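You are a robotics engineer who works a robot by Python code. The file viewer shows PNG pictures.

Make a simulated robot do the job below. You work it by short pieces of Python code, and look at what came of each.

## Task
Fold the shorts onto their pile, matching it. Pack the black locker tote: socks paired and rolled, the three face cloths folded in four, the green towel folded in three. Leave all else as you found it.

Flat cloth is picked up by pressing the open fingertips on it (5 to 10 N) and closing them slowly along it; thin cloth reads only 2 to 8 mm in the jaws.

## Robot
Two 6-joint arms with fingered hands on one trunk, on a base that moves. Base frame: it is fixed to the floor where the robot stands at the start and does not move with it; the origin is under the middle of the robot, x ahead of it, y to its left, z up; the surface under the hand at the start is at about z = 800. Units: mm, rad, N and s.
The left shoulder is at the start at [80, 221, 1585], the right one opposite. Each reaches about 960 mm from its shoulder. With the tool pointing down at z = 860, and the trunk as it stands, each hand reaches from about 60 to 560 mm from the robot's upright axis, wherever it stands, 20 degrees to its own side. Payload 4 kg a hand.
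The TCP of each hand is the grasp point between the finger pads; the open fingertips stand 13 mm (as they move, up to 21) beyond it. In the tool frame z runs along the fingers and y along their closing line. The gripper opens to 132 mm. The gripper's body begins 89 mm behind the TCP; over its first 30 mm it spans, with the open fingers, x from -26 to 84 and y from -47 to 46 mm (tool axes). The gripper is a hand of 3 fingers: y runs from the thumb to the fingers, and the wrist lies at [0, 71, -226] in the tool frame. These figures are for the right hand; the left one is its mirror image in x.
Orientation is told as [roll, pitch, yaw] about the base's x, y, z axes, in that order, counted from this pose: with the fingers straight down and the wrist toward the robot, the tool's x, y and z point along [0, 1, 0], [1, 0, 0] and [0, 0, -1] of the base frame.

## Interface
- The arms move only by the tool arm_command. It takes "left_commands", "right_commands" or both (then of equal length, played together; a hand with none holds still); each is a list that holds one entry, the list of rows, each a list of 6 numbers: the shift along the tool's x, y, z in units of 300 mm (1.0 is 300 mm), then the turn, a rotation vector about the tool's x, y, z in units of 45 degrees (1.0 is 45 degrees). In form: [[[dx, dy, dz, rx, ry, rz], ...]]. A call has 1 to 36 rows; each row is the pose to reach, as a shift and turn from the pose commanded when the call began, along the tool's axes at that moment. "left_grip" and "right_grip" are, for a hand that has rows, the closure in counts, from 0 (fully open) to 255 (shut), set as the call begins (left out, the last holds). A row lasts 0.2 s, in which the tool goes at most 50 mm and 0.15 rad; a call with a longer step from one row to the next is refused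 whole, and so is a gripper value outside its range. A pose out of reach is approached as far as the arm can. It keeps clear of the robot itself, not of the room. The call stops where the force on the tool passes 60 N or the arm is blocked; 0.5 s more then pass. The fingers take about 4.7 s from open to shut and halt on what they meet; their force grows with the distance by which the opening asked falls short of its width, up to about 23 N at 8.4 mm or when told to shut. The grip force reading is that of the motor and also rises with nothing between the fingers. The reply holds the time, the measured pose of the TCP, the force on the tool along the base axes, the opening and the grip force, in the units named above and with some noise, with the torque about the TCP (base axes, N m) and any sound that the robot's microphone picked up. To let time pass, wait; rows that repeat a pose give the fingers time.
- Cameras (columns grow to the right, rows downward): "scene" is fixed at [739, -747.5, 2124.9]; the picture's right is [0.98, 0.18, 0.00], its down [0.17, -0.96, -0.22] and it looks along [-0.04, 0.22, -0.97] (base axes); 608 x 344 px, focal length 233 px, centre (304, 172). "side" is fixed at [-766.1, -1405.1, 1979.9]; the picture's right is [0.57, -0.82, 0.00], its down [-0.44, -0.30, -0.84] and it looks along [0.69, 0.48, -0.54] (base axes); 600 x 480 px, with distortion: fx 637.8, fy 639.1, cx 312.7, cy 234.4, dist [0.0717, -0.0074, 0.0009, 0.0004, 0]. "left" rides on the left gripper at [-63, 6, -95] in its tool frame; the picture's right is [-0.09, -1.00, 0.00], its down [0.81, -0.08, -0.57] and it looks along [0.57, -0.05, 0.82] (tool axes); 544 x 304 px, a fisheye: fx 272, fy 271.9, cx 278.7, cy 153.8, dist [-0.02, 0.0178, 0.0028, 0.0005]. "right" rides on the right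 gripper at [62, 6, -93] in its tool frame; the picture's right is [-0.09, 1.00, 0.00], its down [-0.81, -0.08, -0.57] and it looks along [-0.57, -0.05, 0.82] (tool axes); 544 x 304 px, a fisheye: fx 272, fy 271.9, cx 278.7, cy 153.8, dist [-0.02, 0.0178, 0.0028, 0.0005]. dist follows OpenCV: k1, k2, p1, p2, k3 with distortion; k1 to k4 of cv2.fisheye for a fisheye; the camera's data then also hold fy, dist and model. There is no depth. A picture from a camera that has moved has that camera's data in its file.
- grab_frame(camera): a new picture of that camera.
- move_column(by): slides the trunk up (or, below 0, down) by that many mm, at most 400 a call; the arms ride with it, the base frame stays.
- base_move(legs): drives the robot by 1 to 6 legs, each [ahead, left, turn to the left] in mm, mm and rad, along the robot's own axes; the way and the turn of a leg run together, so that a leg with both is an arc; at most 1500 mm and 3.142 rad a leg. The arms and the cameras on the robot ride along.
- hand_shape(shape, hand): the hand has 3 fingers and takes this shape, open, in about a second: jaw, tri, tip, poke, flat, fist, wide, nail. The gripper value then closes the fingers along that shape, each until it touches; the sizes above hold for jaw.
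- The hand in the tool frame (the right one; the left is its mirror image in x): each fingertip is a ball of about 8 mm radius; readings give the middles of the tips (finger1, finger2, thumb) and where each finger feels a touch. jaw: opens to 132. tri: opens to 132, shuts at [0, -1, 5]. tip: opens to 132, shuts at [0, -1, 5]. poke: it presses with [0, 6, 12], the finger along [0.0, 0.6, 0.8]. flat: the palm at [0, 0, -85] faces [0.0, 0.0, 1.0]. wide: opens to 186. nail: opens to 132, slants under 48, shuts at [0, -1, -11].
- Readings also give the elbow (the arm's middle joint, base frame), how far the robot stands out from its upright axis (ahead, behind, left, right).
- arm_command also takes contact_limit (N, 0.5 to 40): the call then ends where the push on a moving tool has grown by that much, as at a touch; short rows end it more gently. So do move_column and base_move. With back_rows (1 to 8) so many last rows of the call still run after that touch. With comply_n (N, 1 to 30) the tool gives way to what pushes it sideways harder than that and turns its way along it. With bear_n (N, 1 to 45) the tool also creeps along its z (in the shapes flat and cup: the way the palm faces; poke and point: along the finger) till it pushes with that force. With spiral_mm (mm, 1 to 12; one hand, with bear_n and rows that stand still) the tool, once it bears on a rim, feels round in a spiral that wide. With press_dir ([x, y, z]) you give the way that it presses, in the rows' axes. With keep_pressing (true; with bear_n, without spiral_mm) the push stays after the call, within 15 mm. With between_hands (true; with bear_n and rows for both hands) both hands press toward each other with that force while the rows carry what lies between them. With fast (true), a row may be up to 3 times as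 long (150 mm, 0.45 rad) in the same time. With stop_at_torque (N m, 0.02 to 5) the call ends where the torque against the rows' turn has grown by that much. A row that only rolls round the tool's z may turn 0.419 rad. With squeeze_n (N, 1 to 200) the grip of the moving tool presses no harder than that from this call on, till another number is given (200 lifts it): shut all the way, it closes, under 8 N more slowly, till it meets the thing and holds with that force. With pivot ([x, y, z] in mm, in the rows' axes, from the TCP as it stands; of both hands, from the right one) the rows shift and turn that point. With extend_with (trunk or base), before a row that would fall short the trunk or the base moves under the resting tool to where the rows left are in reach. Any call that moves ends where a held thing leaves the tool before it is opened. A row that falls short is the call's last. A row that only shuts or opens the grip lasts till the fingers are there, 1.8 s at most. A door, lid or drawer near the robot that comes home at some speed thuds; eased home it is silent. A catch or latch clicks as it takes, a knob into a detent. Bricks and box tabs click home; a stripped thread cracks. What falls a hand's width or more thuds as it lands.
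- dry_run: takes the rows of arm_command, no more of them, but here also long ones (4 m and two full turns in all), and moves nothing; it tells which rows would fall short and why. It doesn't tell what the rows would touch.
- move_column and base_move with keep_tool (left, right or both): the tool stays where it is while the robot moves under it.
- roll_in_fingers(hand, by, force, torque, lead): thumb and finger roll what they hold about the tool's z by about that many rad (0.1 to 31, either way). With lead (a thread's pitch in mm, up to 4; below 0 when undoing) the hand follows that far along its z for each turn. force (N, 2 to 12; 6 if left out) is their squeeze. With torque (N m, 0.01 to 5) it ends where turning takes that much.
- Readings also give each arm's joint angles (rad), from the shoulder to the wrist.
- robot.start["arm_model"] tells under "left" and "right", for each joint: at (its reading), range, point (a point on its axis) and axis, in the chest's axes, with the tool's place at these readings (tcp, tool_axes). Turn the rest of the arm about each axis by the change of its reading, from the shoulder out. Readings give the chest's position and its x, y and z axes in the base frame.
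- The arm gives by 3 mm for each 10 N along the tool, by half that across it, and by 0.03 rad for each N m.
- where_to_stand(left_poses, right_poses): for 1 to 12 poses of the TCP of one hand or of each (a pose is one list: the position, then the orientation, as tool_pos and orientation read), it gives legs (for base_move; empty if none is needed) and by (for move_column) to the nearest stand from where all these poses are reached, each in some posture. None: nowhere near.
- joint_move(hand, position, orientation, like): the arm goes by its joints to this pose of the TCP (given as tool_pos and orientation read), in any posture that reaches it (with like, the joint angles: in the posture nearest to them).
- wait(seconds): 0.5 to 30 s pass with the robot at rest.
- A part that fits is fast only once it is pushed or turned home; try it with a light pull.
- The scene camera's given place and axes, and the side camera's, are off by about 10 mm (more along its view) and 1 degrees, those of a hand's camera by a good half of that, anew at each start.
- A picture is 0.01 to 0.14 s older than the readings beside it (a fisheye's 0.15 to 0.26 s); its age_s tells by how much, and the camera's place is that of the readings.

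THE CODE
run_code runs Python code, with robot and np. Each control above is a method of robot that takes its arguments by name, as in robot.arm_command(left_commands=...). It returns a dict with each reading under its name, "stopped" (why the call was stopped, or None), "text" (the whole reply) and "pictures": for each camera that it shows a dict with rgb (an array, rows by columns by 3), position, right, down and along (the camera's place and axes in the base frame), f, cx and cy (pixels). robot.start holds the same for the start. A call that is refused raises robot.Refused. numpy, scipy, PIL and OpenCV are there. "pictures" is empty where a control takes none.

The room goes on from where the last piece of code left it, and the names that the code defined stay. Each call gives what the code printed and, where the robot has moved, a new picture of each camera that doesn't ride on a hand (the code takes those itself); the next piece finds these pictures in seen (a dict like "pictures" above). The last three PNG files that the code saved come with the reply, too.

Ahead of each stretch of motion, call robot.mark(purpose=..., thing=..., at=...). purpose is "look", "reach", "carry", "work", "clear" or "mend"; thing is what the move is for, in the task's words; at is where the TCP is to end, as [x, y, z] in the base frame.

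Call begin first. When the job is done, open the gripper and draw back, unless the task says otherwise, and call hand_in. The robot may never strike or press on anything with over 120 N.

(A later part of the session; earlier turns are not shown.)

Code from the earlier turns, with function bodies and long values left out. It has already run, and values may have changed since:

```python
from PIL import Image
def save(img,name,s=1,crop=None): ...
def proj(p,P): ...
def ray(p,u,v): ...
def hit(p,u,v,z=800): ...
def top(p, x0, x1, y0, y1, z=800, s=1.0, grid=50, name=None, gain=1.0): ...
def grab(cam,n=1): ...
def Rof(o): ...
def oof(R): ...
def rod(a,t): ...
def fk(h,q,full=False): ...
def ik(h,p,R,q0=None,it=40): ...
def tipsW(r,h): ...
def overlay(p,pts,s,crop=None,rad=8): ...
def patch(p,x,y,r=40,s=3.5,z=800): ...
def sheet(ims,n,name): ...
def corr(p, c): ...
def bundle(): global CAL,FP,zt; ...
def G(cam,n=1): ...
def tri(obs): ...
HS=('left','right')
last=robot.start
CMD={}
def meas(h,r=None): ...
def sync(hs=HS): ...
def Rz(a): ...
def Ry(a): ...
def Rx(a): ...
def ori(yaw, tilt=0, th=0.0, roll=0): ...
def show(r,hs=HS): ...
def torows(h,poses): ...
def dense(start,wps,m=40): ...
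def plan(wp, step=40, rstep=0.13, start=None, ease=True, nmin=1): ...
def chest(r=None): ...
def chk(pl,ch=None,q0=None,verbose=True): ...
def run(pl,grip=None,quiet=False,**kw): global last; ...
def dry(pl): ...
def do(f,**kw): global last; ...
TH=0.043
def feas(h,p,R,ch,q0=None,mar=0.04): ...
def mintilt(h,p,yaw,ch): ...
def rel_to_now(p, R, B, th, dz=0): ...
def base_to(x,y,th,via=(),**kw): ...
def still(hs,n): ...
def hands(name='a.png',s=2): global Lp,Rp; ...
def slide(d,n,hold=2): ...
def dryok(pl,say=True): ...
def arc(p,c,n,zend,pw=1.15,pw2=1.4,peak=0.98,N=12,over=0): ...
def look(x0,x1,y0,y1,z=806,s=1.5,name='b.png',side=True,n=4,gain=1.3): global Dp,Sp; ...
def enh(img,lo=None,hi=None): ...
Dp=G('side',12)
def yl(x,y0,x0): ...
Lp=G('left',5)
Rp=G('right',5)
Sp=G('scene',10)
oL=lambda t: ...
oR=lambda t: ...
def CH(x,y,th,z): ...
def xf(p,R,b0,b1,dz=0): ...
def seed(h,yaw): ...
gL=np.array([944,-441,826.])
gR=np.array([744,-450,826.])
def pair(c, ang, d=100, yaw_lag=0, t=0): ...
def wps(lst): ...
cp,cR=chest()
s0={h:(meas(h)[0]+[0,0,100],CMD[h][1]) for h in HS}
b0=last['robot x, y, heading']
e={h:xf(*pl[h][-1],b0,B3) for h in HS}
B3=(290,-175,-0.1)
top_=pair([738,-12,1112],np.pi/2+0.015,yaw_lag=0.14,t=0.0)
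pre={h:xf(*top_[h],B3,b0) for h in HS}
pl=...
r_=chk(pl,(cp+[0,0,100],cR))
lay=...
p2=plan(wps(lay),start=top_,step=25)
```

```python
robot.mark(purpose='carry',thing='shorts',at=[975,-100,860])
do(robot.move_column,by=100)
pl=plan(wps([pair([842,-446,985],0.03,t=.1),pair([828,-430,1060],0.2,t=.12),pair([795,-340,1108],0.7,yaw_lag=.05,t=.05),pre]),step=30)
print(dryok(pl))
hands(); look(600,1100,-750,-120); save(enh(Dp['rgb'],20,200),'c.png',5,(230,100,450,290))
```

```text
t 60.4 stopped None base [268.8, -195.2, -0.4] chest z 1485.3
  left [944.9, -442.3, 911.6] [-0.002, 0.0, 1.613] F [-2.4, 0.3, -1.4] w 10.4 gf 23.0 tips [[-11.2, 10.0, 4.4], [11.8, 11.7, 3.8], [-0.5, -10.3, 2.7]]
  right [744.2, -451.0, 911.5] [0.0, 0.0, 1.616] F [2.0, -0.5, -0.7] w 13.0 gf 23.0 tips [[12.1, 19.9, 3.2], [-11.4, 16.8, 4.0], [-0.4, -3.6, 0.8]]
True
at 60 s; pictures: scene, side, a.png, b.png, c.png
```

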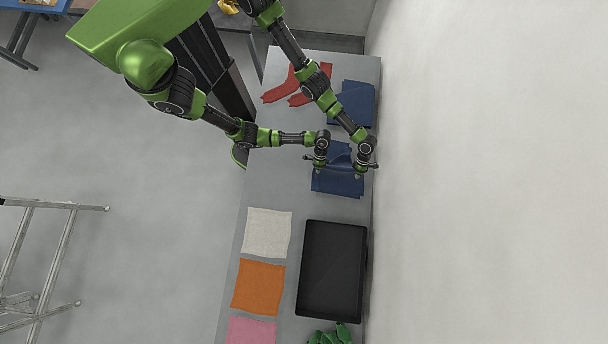

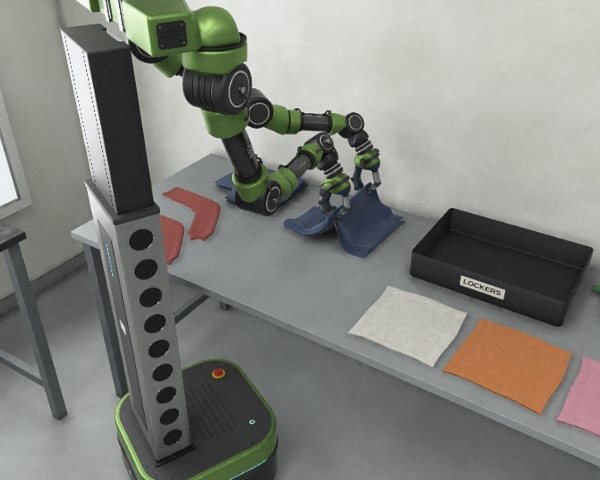

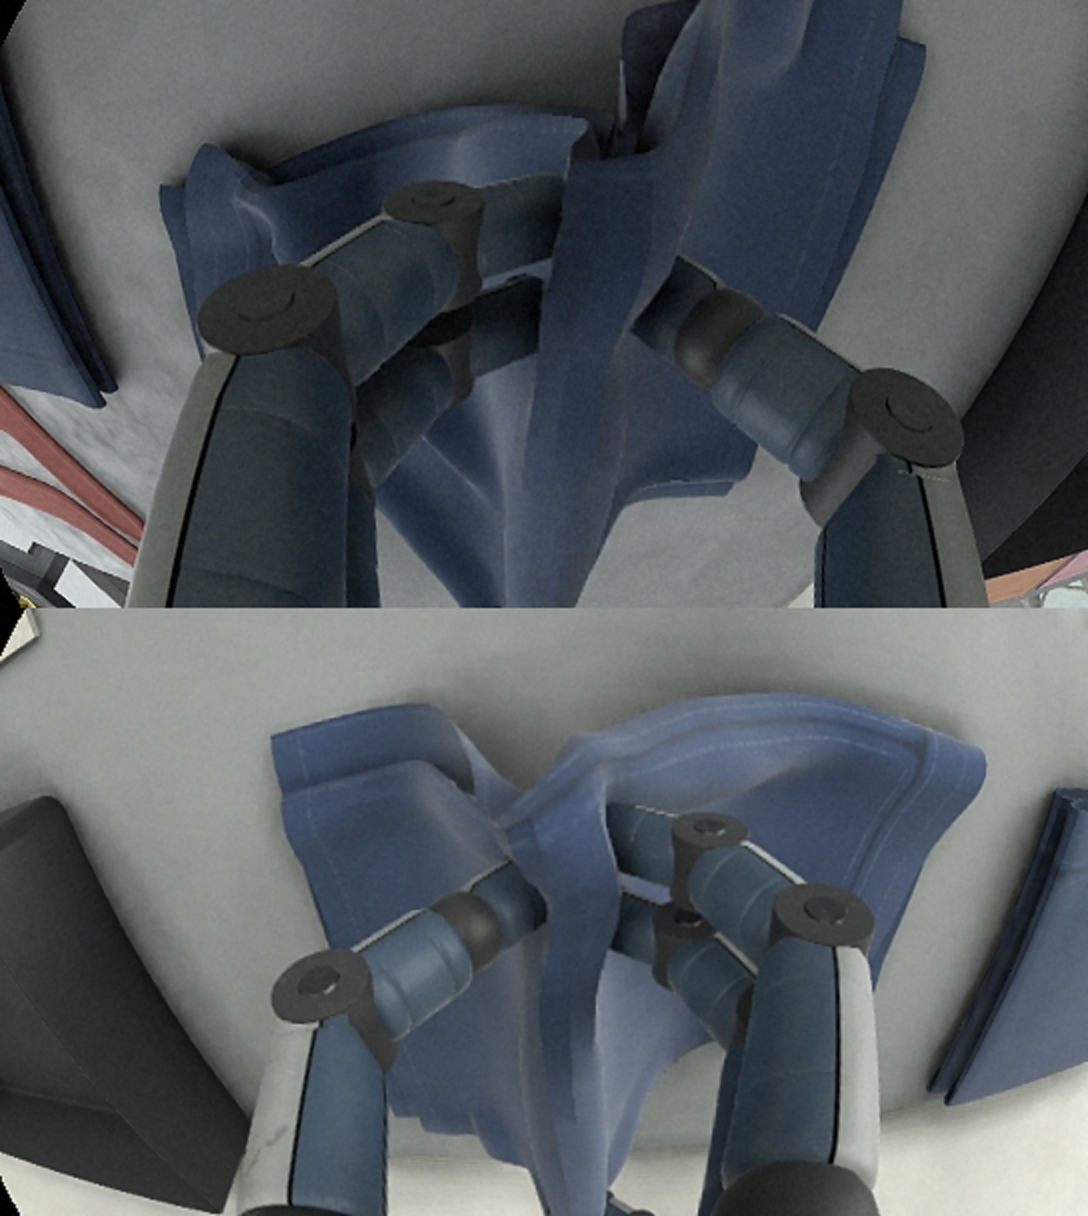

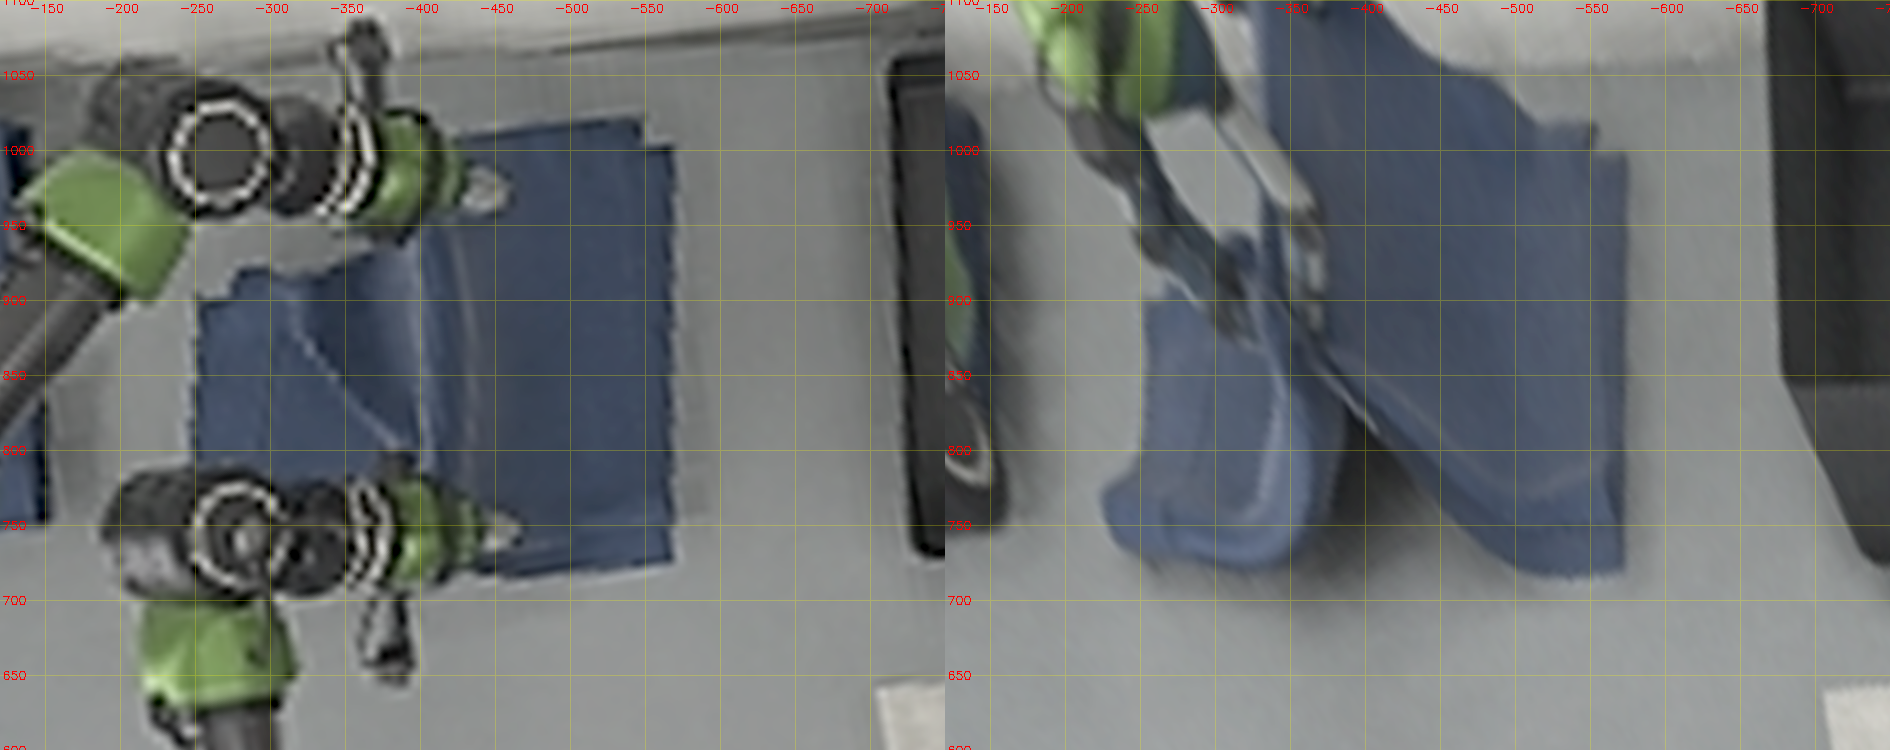

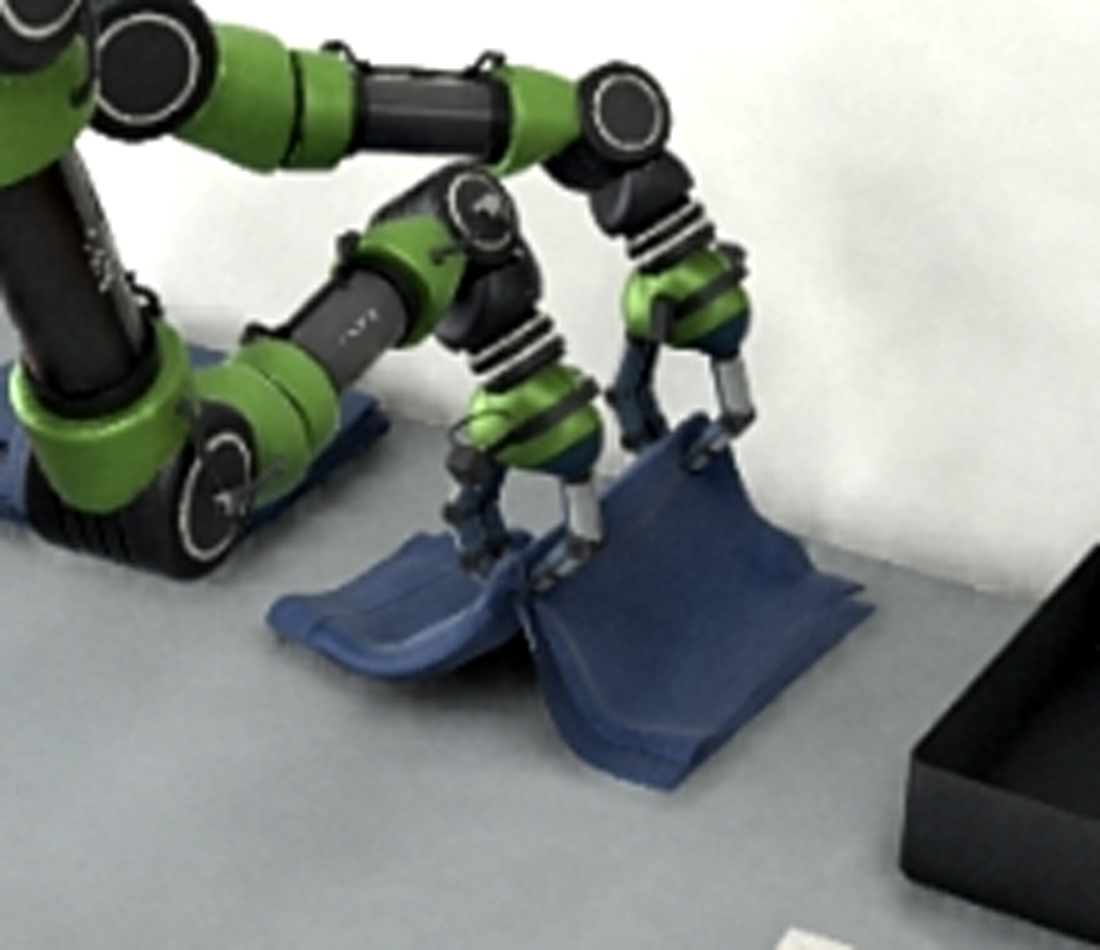

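```python
run(pl)
base_to(*B3)
hands(); look(600,1100,-330,300,z=830); save(enh(Dp['rgb'],20,200),'c.png',5,(150,60,370,250))
```

```text
t 64.6 stopped None base [268.8, -195.2, -0.4] chest z 1485.3
  left [767.9, -73.8, 1113.6] [0.005, 0.002, 2.758] F [-0.2, -2.2, -1.8] w 9.8 gf 23.1 tips [[-11.2, 10.0, 4.4], [12.6, 11.1, 3.8], [-0.5, -10.3, 2.7]]
  right [721.1, -267.6, 1112.7] [0.004, 0.002, 2.754] F [0.6, 2.0, -0.8] w 12.0 gf 23.0 tips [[12.1, 19.9, 3.2], [-12.2, 16.6, 5.3], [0.0, -1.9, 1.1]]
   left joints allow a turn about the tool's z of [0.698, 0.0]
   right joints allow a turn about the tool's z of [0.524, -0.524]
t 66.2 stopped None base [288.2, -178.6, -0.092] chest z 1485.3
  left [729.1, 88.9, 1113.9] [0.004, 0.0, 3.061] F [0.0, -1.9, -1.9] w 9.8 gf 22.9 tips [[-11.2, 10.0, 4.4], [12.6, 11.1, 3.8], [-0.5, -10.3, 2.7]]
  right [742.5, -110.1, 1112.8] [0.0, 0.002, 3.058] F [0.2, 1.7, -0.8] w 11.9 gf 22.9 tips [[12.1, 19.9, 3.2], [-12.2, 16.6, 5.3], [0.0, -1.9, 1.1]]
at 67 s; pictures: scene, side, a.png, b.png, c.png
```

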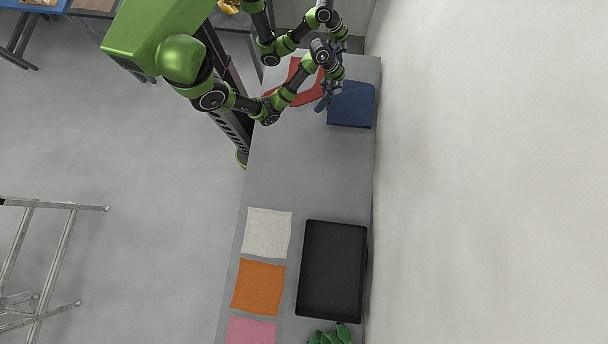

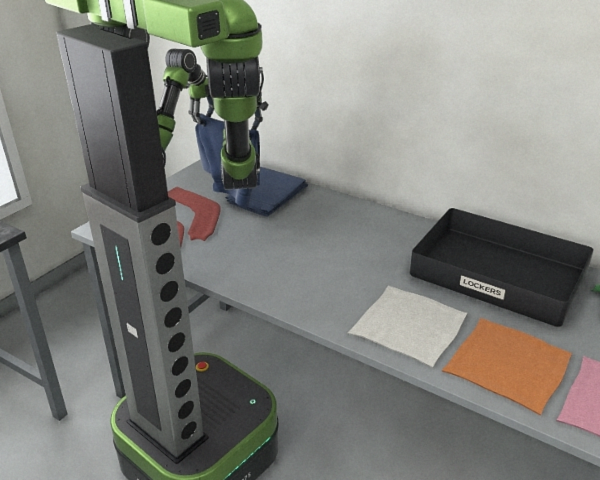

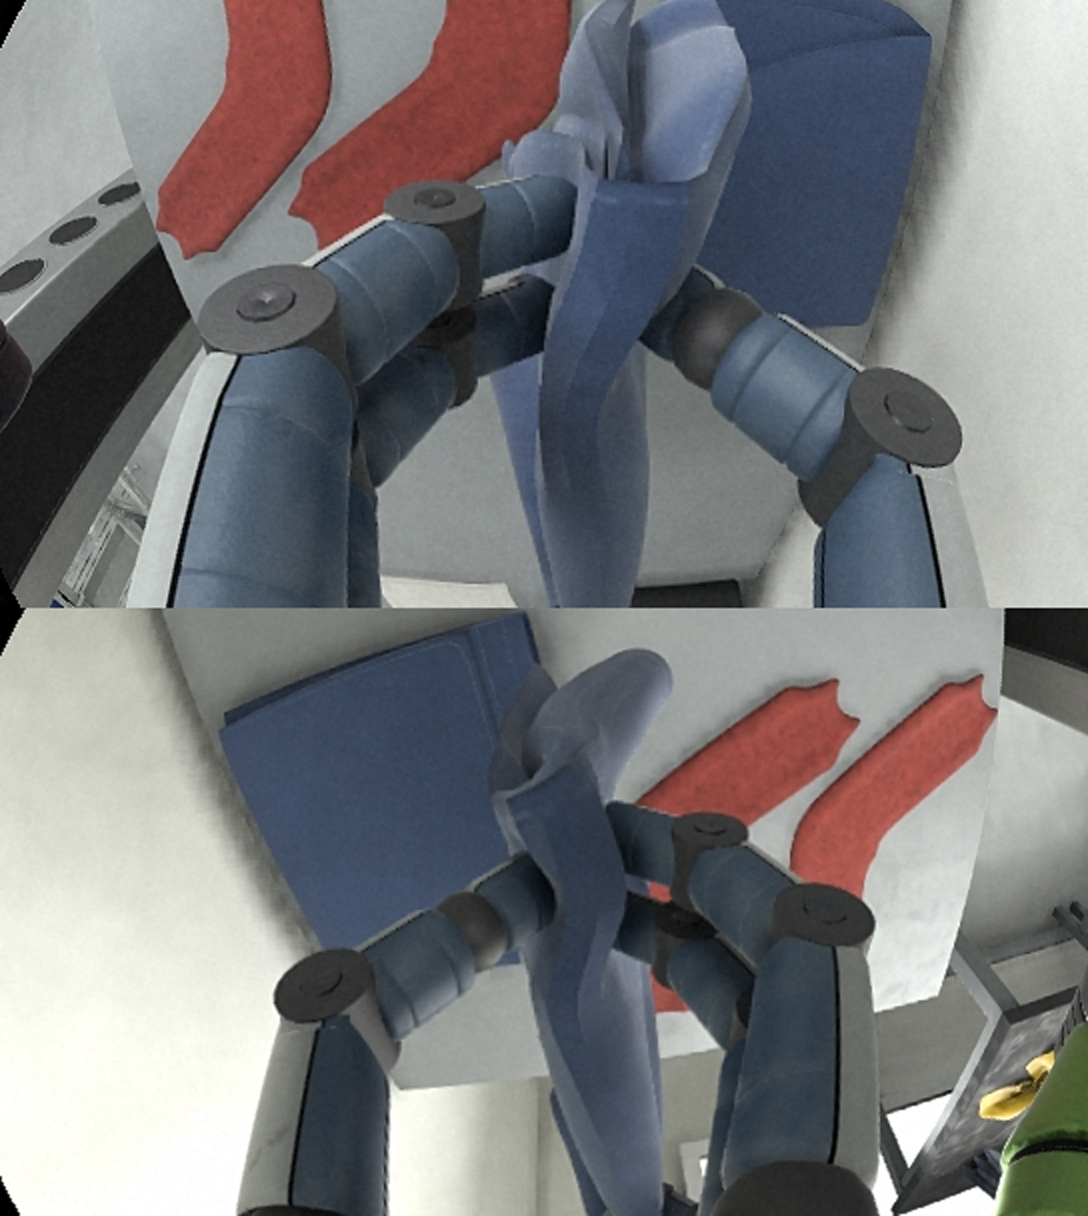

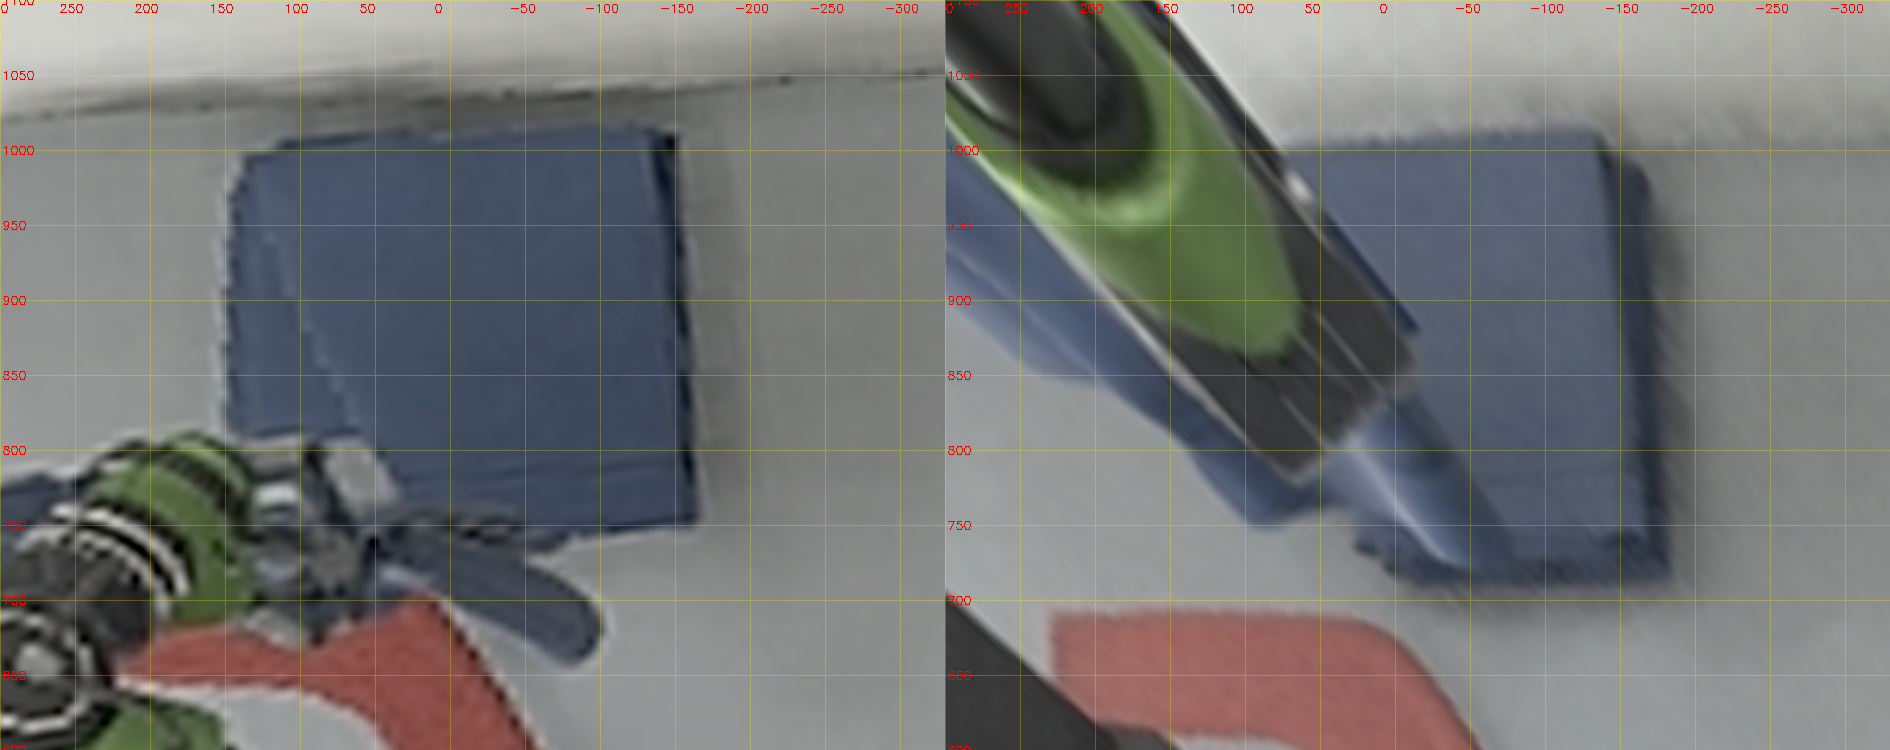

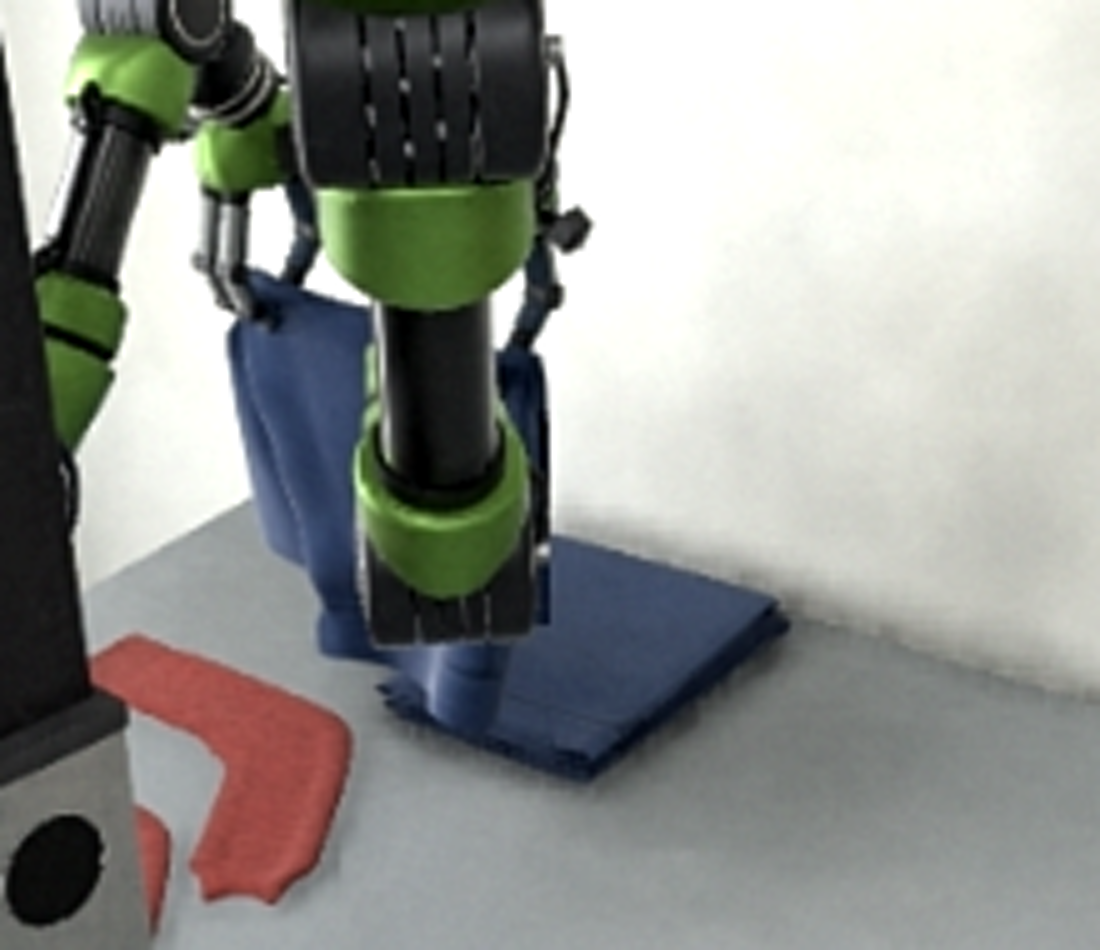

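```python
Image.fromarray(np.hstack([top(Lp,650,1100,-230,230,z=830,s=2,gain=1.3),top(Rp,650,1100,-230,230,z=830,s=2,gain=1.3)])).save('a.png')
Image.fromarray(np.hstack([top(Lp,900,1100,-330,330,z=801,s=1.4,gain=1.),top(Rp,900,1100,-330,330,z=801,s=1.4,gain=1.)])).save('b.png')
print(tri([(Sp,proj(Sp,[680,-97,830])),(Dp,proj(Dp,[720,-55,830])),(Rp,(322,27))]))
print('leg hem', tri([(Dp,(150+548/5-.5,60+622/5-.5)),(Rp,(268,27))]))
```

```text
[ 677.10779644 -110.83930464  865.43810464]
leg hem [ 743.02952524 -134.93862317  929.38600351]
at 67 s; pictures: a.png, b.png
```

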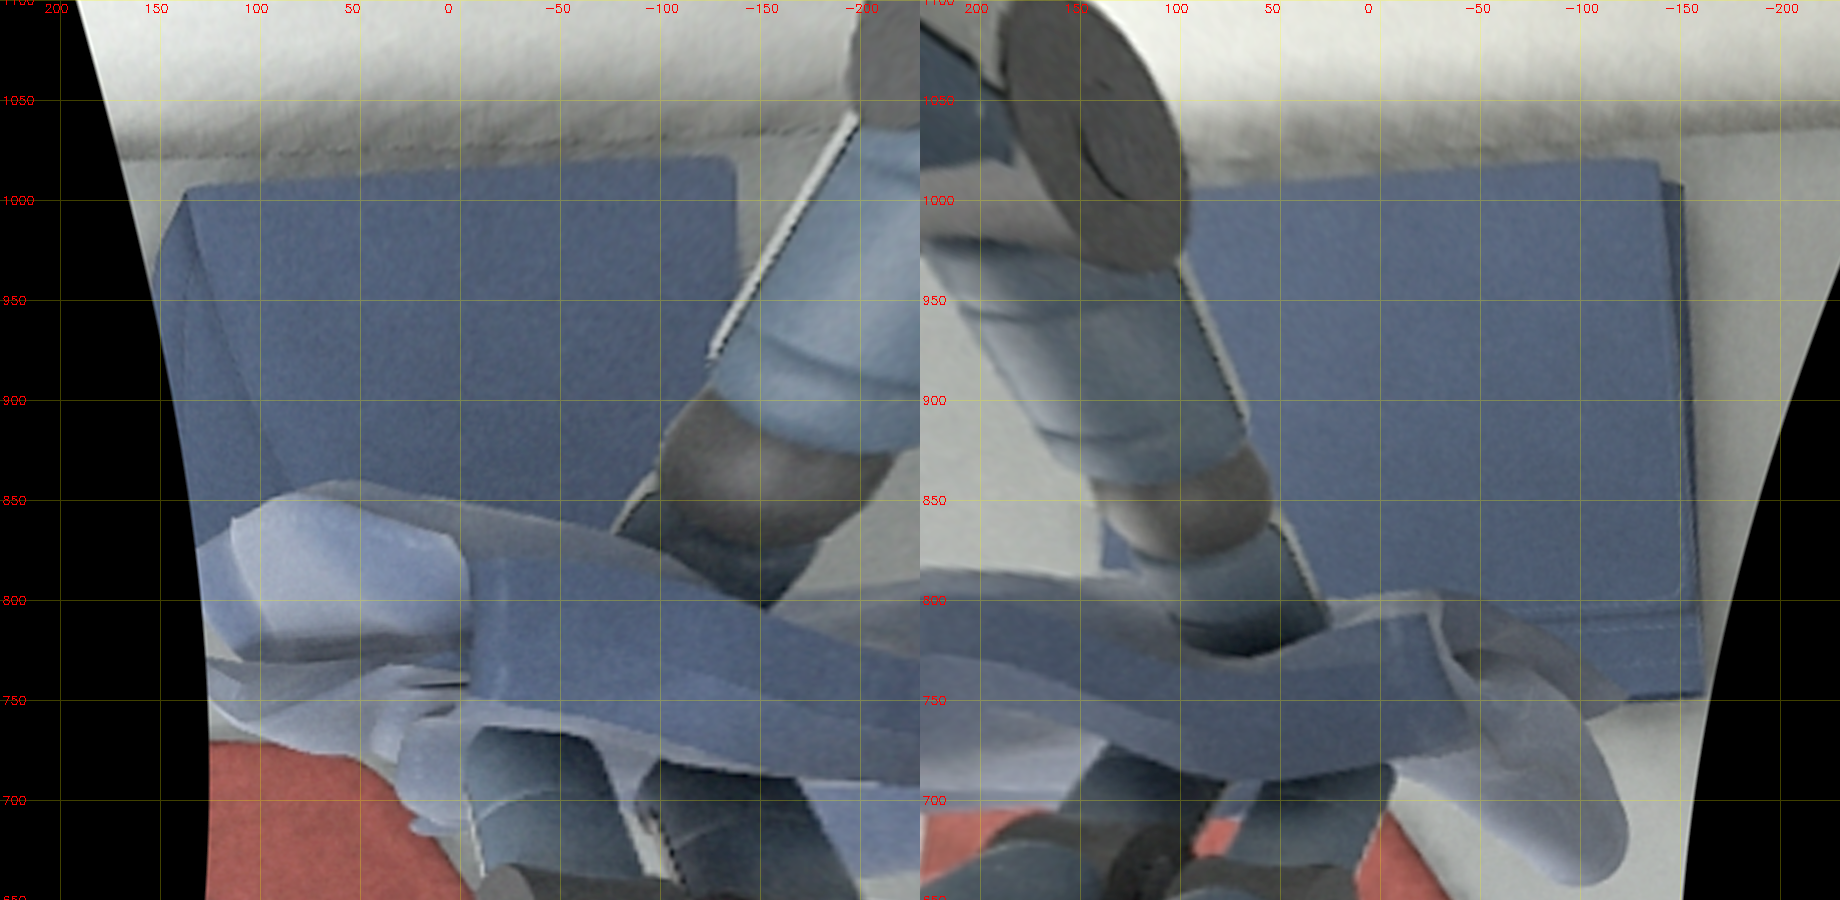

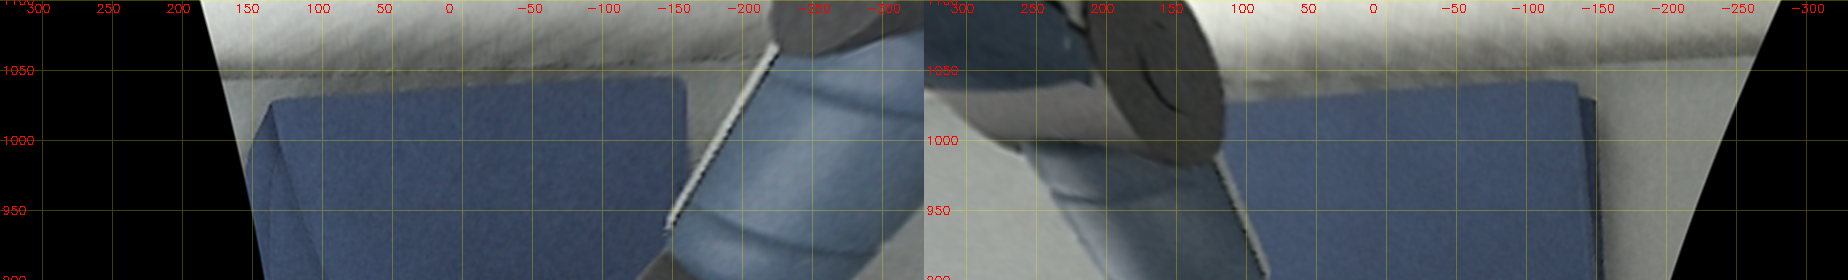

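```python
def layp(x,z,t): return pair([x,-22+(x-750)*0.07,z],np.pi/2+0.015,d=99,yaw_lag=0.14,t=t)
cp,cR=chest()
s1={h:(CMD[h][0]-[0,0,40],CMD[h][1]) for h in HS}
path=[layp(*a) for a in((758,1055,0),(782,1032,0),(822,1026,.03),(862,1000,.1),(906,962,.18),(948,912,.26),(978,862,.3))]
r_=chk(plan(wps(path),start=s1,step=20),(cp-[0,0,40],cR))
if max(r_[h]['E'][:,0].max() for h in HS)<1:
    do(robot.move_column,by=-40)
    pl=plan(wps(path[:5]),step=20)
    if dryok(pl):
        run(pl); hands(); look(600,1100,-330,300,z=838); save(enh(Dp['rgb'],20,200),'c.png',6,(170,90,340,240))
```

```text
left n 18 maxerr [0. 0.] bad [] margins [1.59 1.11 0.13 2.6  0.29 0.03] maxdq 0.08 wrist xmax 838.0 elbow zmin 1069.0 min|q5| 0.63
right n 18 maxerr [0.01 0.  ] bad [] margins [1.05 1.48 0.62 1.95 0.28 0.45] maxdq 0.15 wrist xmax 850.0 elbow zmin 1103.0 min|q5| 0.63
arms apart min 197 at 17
t 68.7 stopped None base [288.3, -178.5, -0.092] chest z 1445.5
  left [729.8, 90.0, 1074.1] [0.004, 0.0, 3.061] F [-0.2, -1.2, -1.1] w 9.8 gf 23.0 tips [[-11.2, 10.0, 4.4], [12.6, 11.1, 3.8], [-0.5, -10.3, 2.7]]
  right [743.0, -108.0, 1073.6] [0.002, 0.002, 3.058] F [0.5, 1.4, -0.3] w 11.9 gf 23.0 tips [[12.1, 19.9, 3.2], [-12.2, 16.6, 5.3], [0.0, -1.9, 1.1]]
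t 71.6 stopped None base [288.3, -178.5, -0.092] chest z 1445.7
  left [899.5, 87.9, 962.1] [-0.024, 0.176, 3.053] F [-0.6, -1.7, -1.4] w 9.8 gf 22.9 tips [[-11.2, 10.0, 4.4], [12.6, 11.1, 3.8], [-0.5, -10.3, 2.7]]
  right [910.9, -110.1, 961.0] [-0.024, 0.175, 3.061] F [-0.4, 0.8, -1.1] w 11.8 gf 23.0 tips [[12.1, 19.9, 3.2], [-12.2, 16.6, 5.3], [0.0, -1.9, 1.1]]
   left joints allow a turn about the tool's z of [1.745, 0.0]
   right joints allow a turn about the tool's z of [5.585, -0.349]
at 72 s; pictures: scene, side, a.png, b.png, c.png
```

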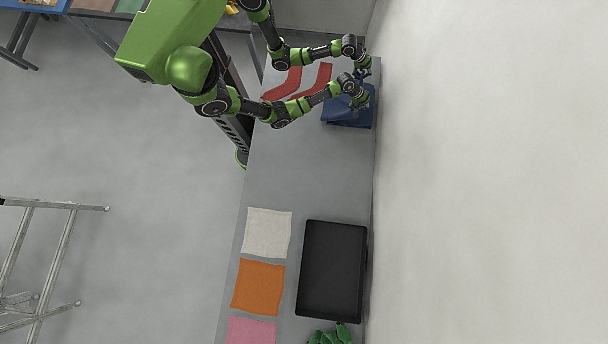

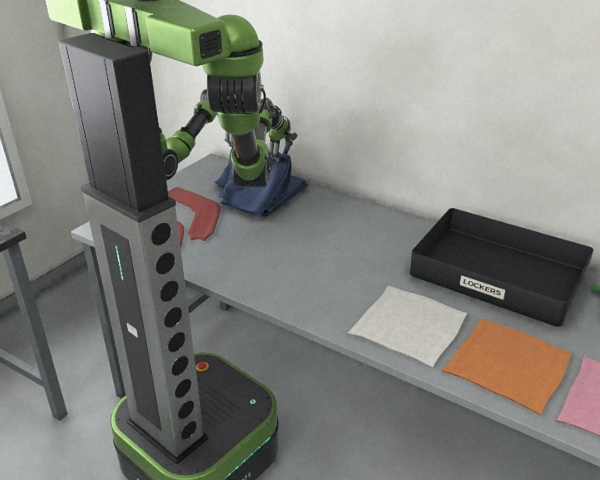

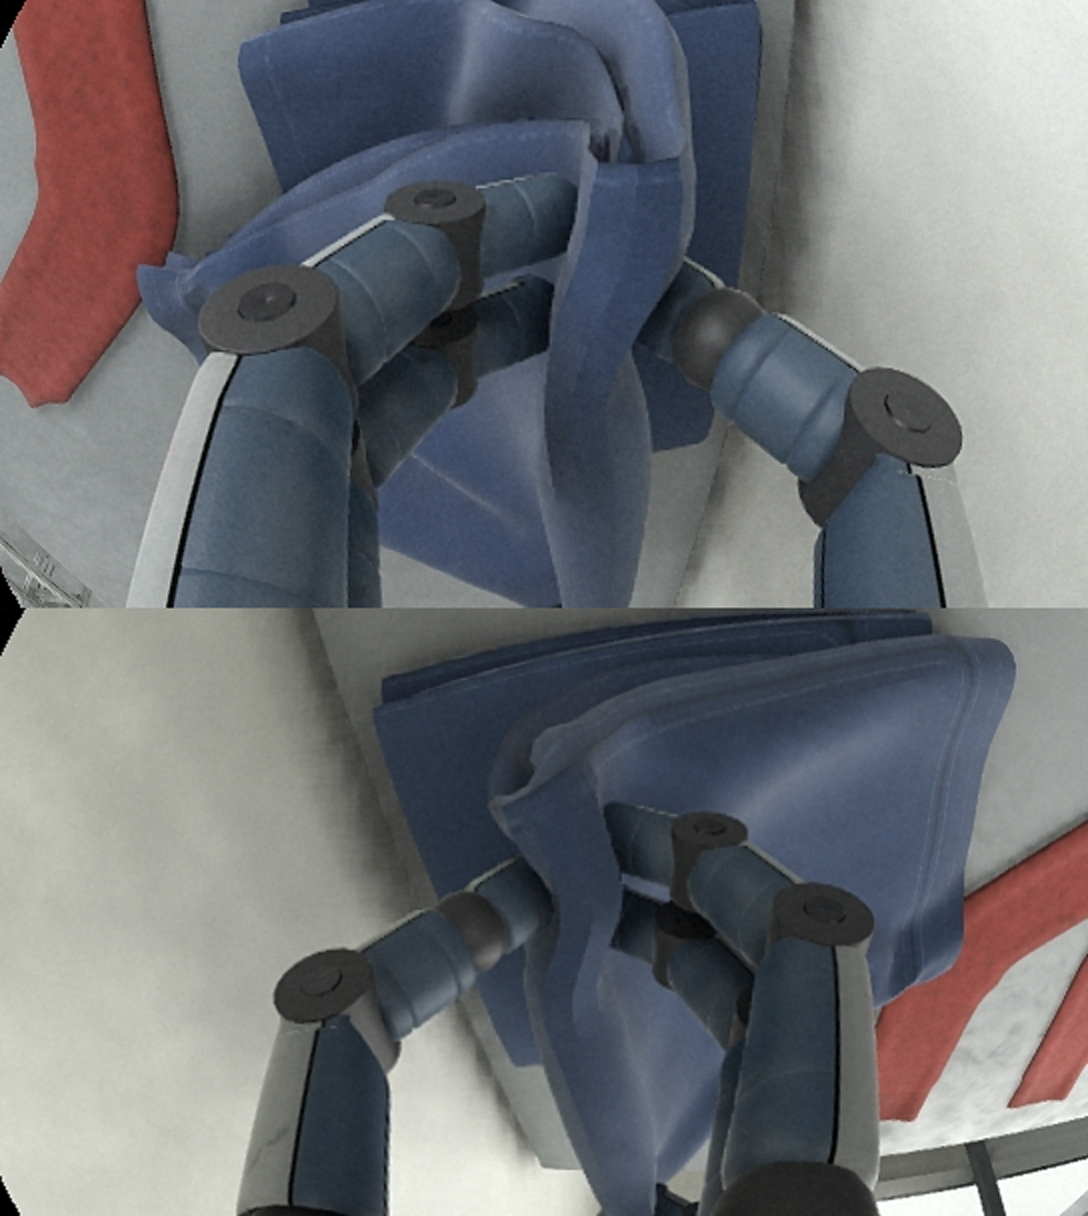

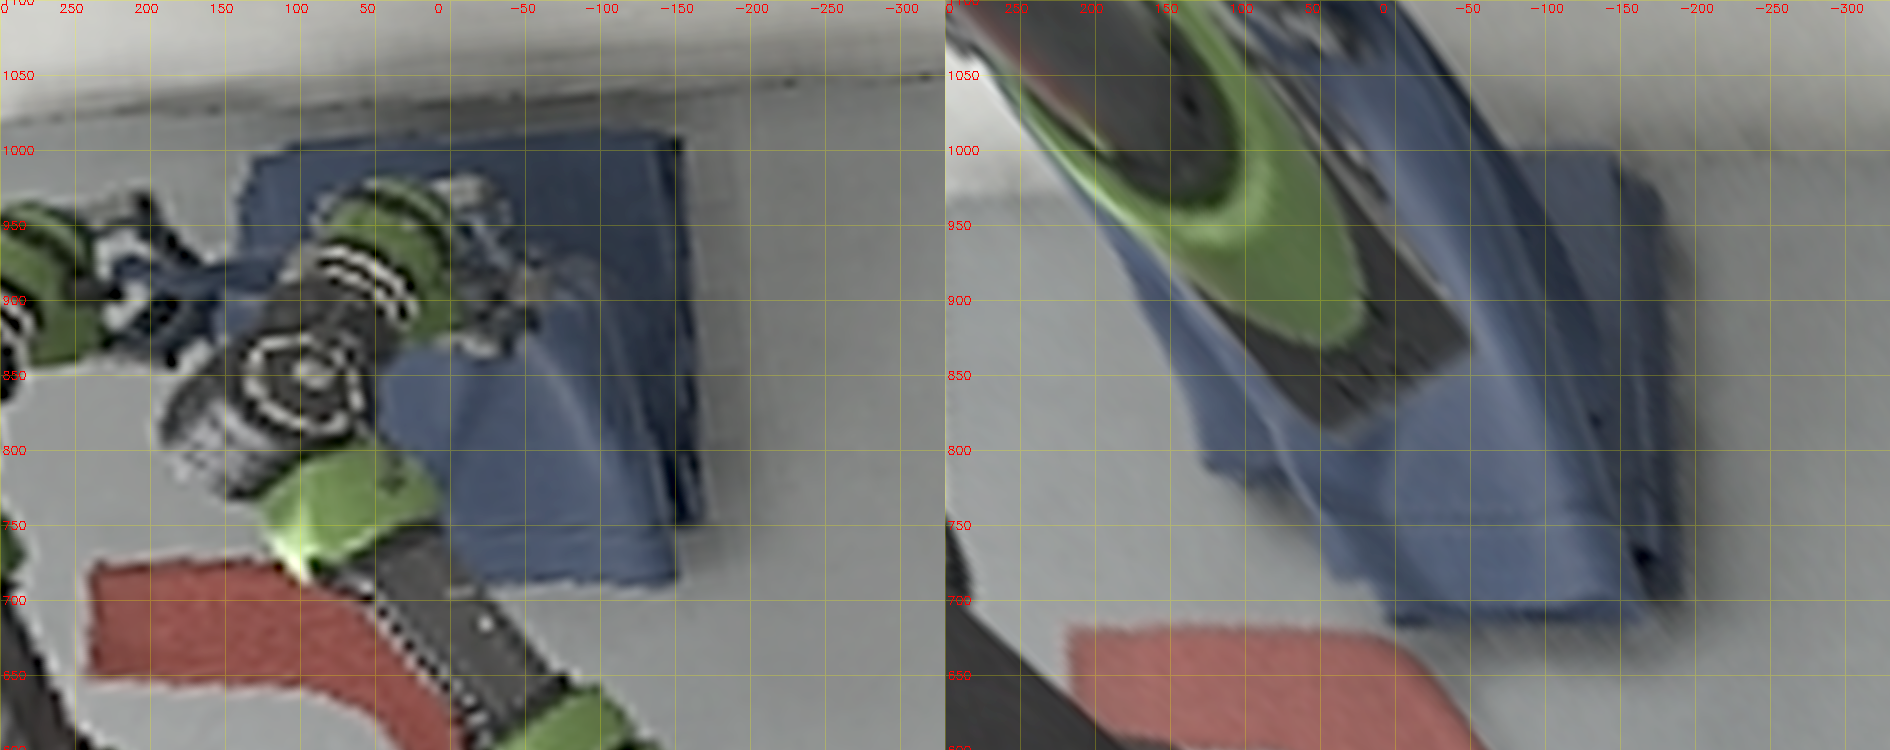

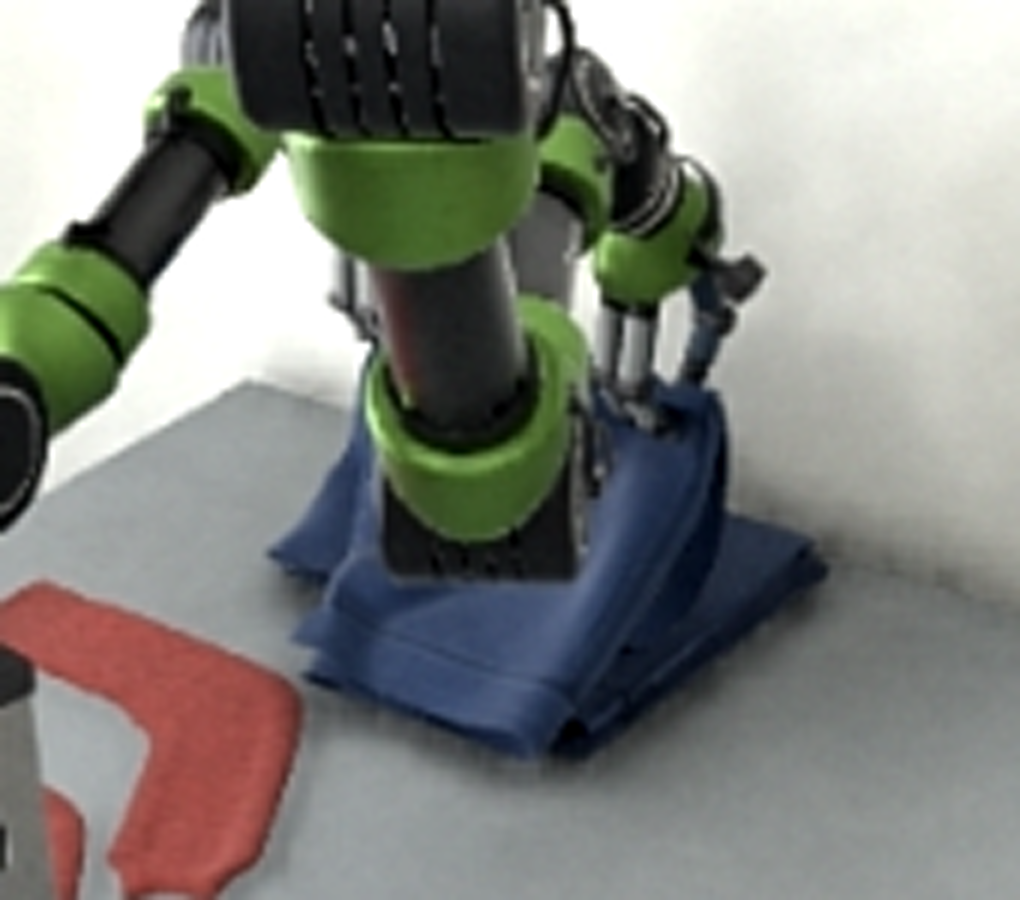

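```python
def layp(x,z,t): return pair([x,-26+(x-750)*0.07,z],np.pi/2+0.015,d=99,yaw_lag=0.14,t=t)
pl=plan(wps([layp(950,915,.24),layp(982,864,.26)]),step=16); chk(pl)
if dryok(pl):
    run(pl,contact_limit=6); hands(); look(600,1100,-330,300,z=845); save(enh(Dp['rgb'],20,200),'c.png',6,(170,90,340,240))
```

```text
left n 9 maxerr [0. 0.] bad [] margins [1.64 1.26 0.73 2.64 0.93 0.09] maxdq 0.07 wrist xmax 850.0 elbow zmin 1077.0 min|q5| 0.67
right n 9 maxerr [0.02 0.  ] bad [] margins [1.2  1.46 0.59 2.01 0.93 0.6 ] maxdq 0.13 wrist xmax 862.0 elbow zmin 1129.0 min|q5| 0.64
arms apart min 197 at 8
t 77.7 stopped None base [288.2, -178.5, -0.092] chest z 1445.7
  left [975.3, 89.5, 864.3] [-0.035, 0.258, 3.053] F [-1.0, -1.7, -0.1] w 9.7 gf 22.8 tips [[-11.2, 10.0, 4.4], [12.6, 11.1, 3.8], [-0.5, -10.3, 2.7]]
  right [987.0, -108.3, 863.3] [-0.035, 0.255, 3.058] F [-1.5, 0.1, 1.4] w 11.8 gf 23.1 tips [[12.1, 19.9, 3.2], [-12.2, 16.6, 5.3], [0.0, -1.9, 1.1]]
   left joints allow a turn about the tool's z of [5.934, 0.0]
   right joints allow a turn about the tool's z of [0.349, -0.524]
at 78 s; pictures: scene, side, a.png, b.png, c.png
```

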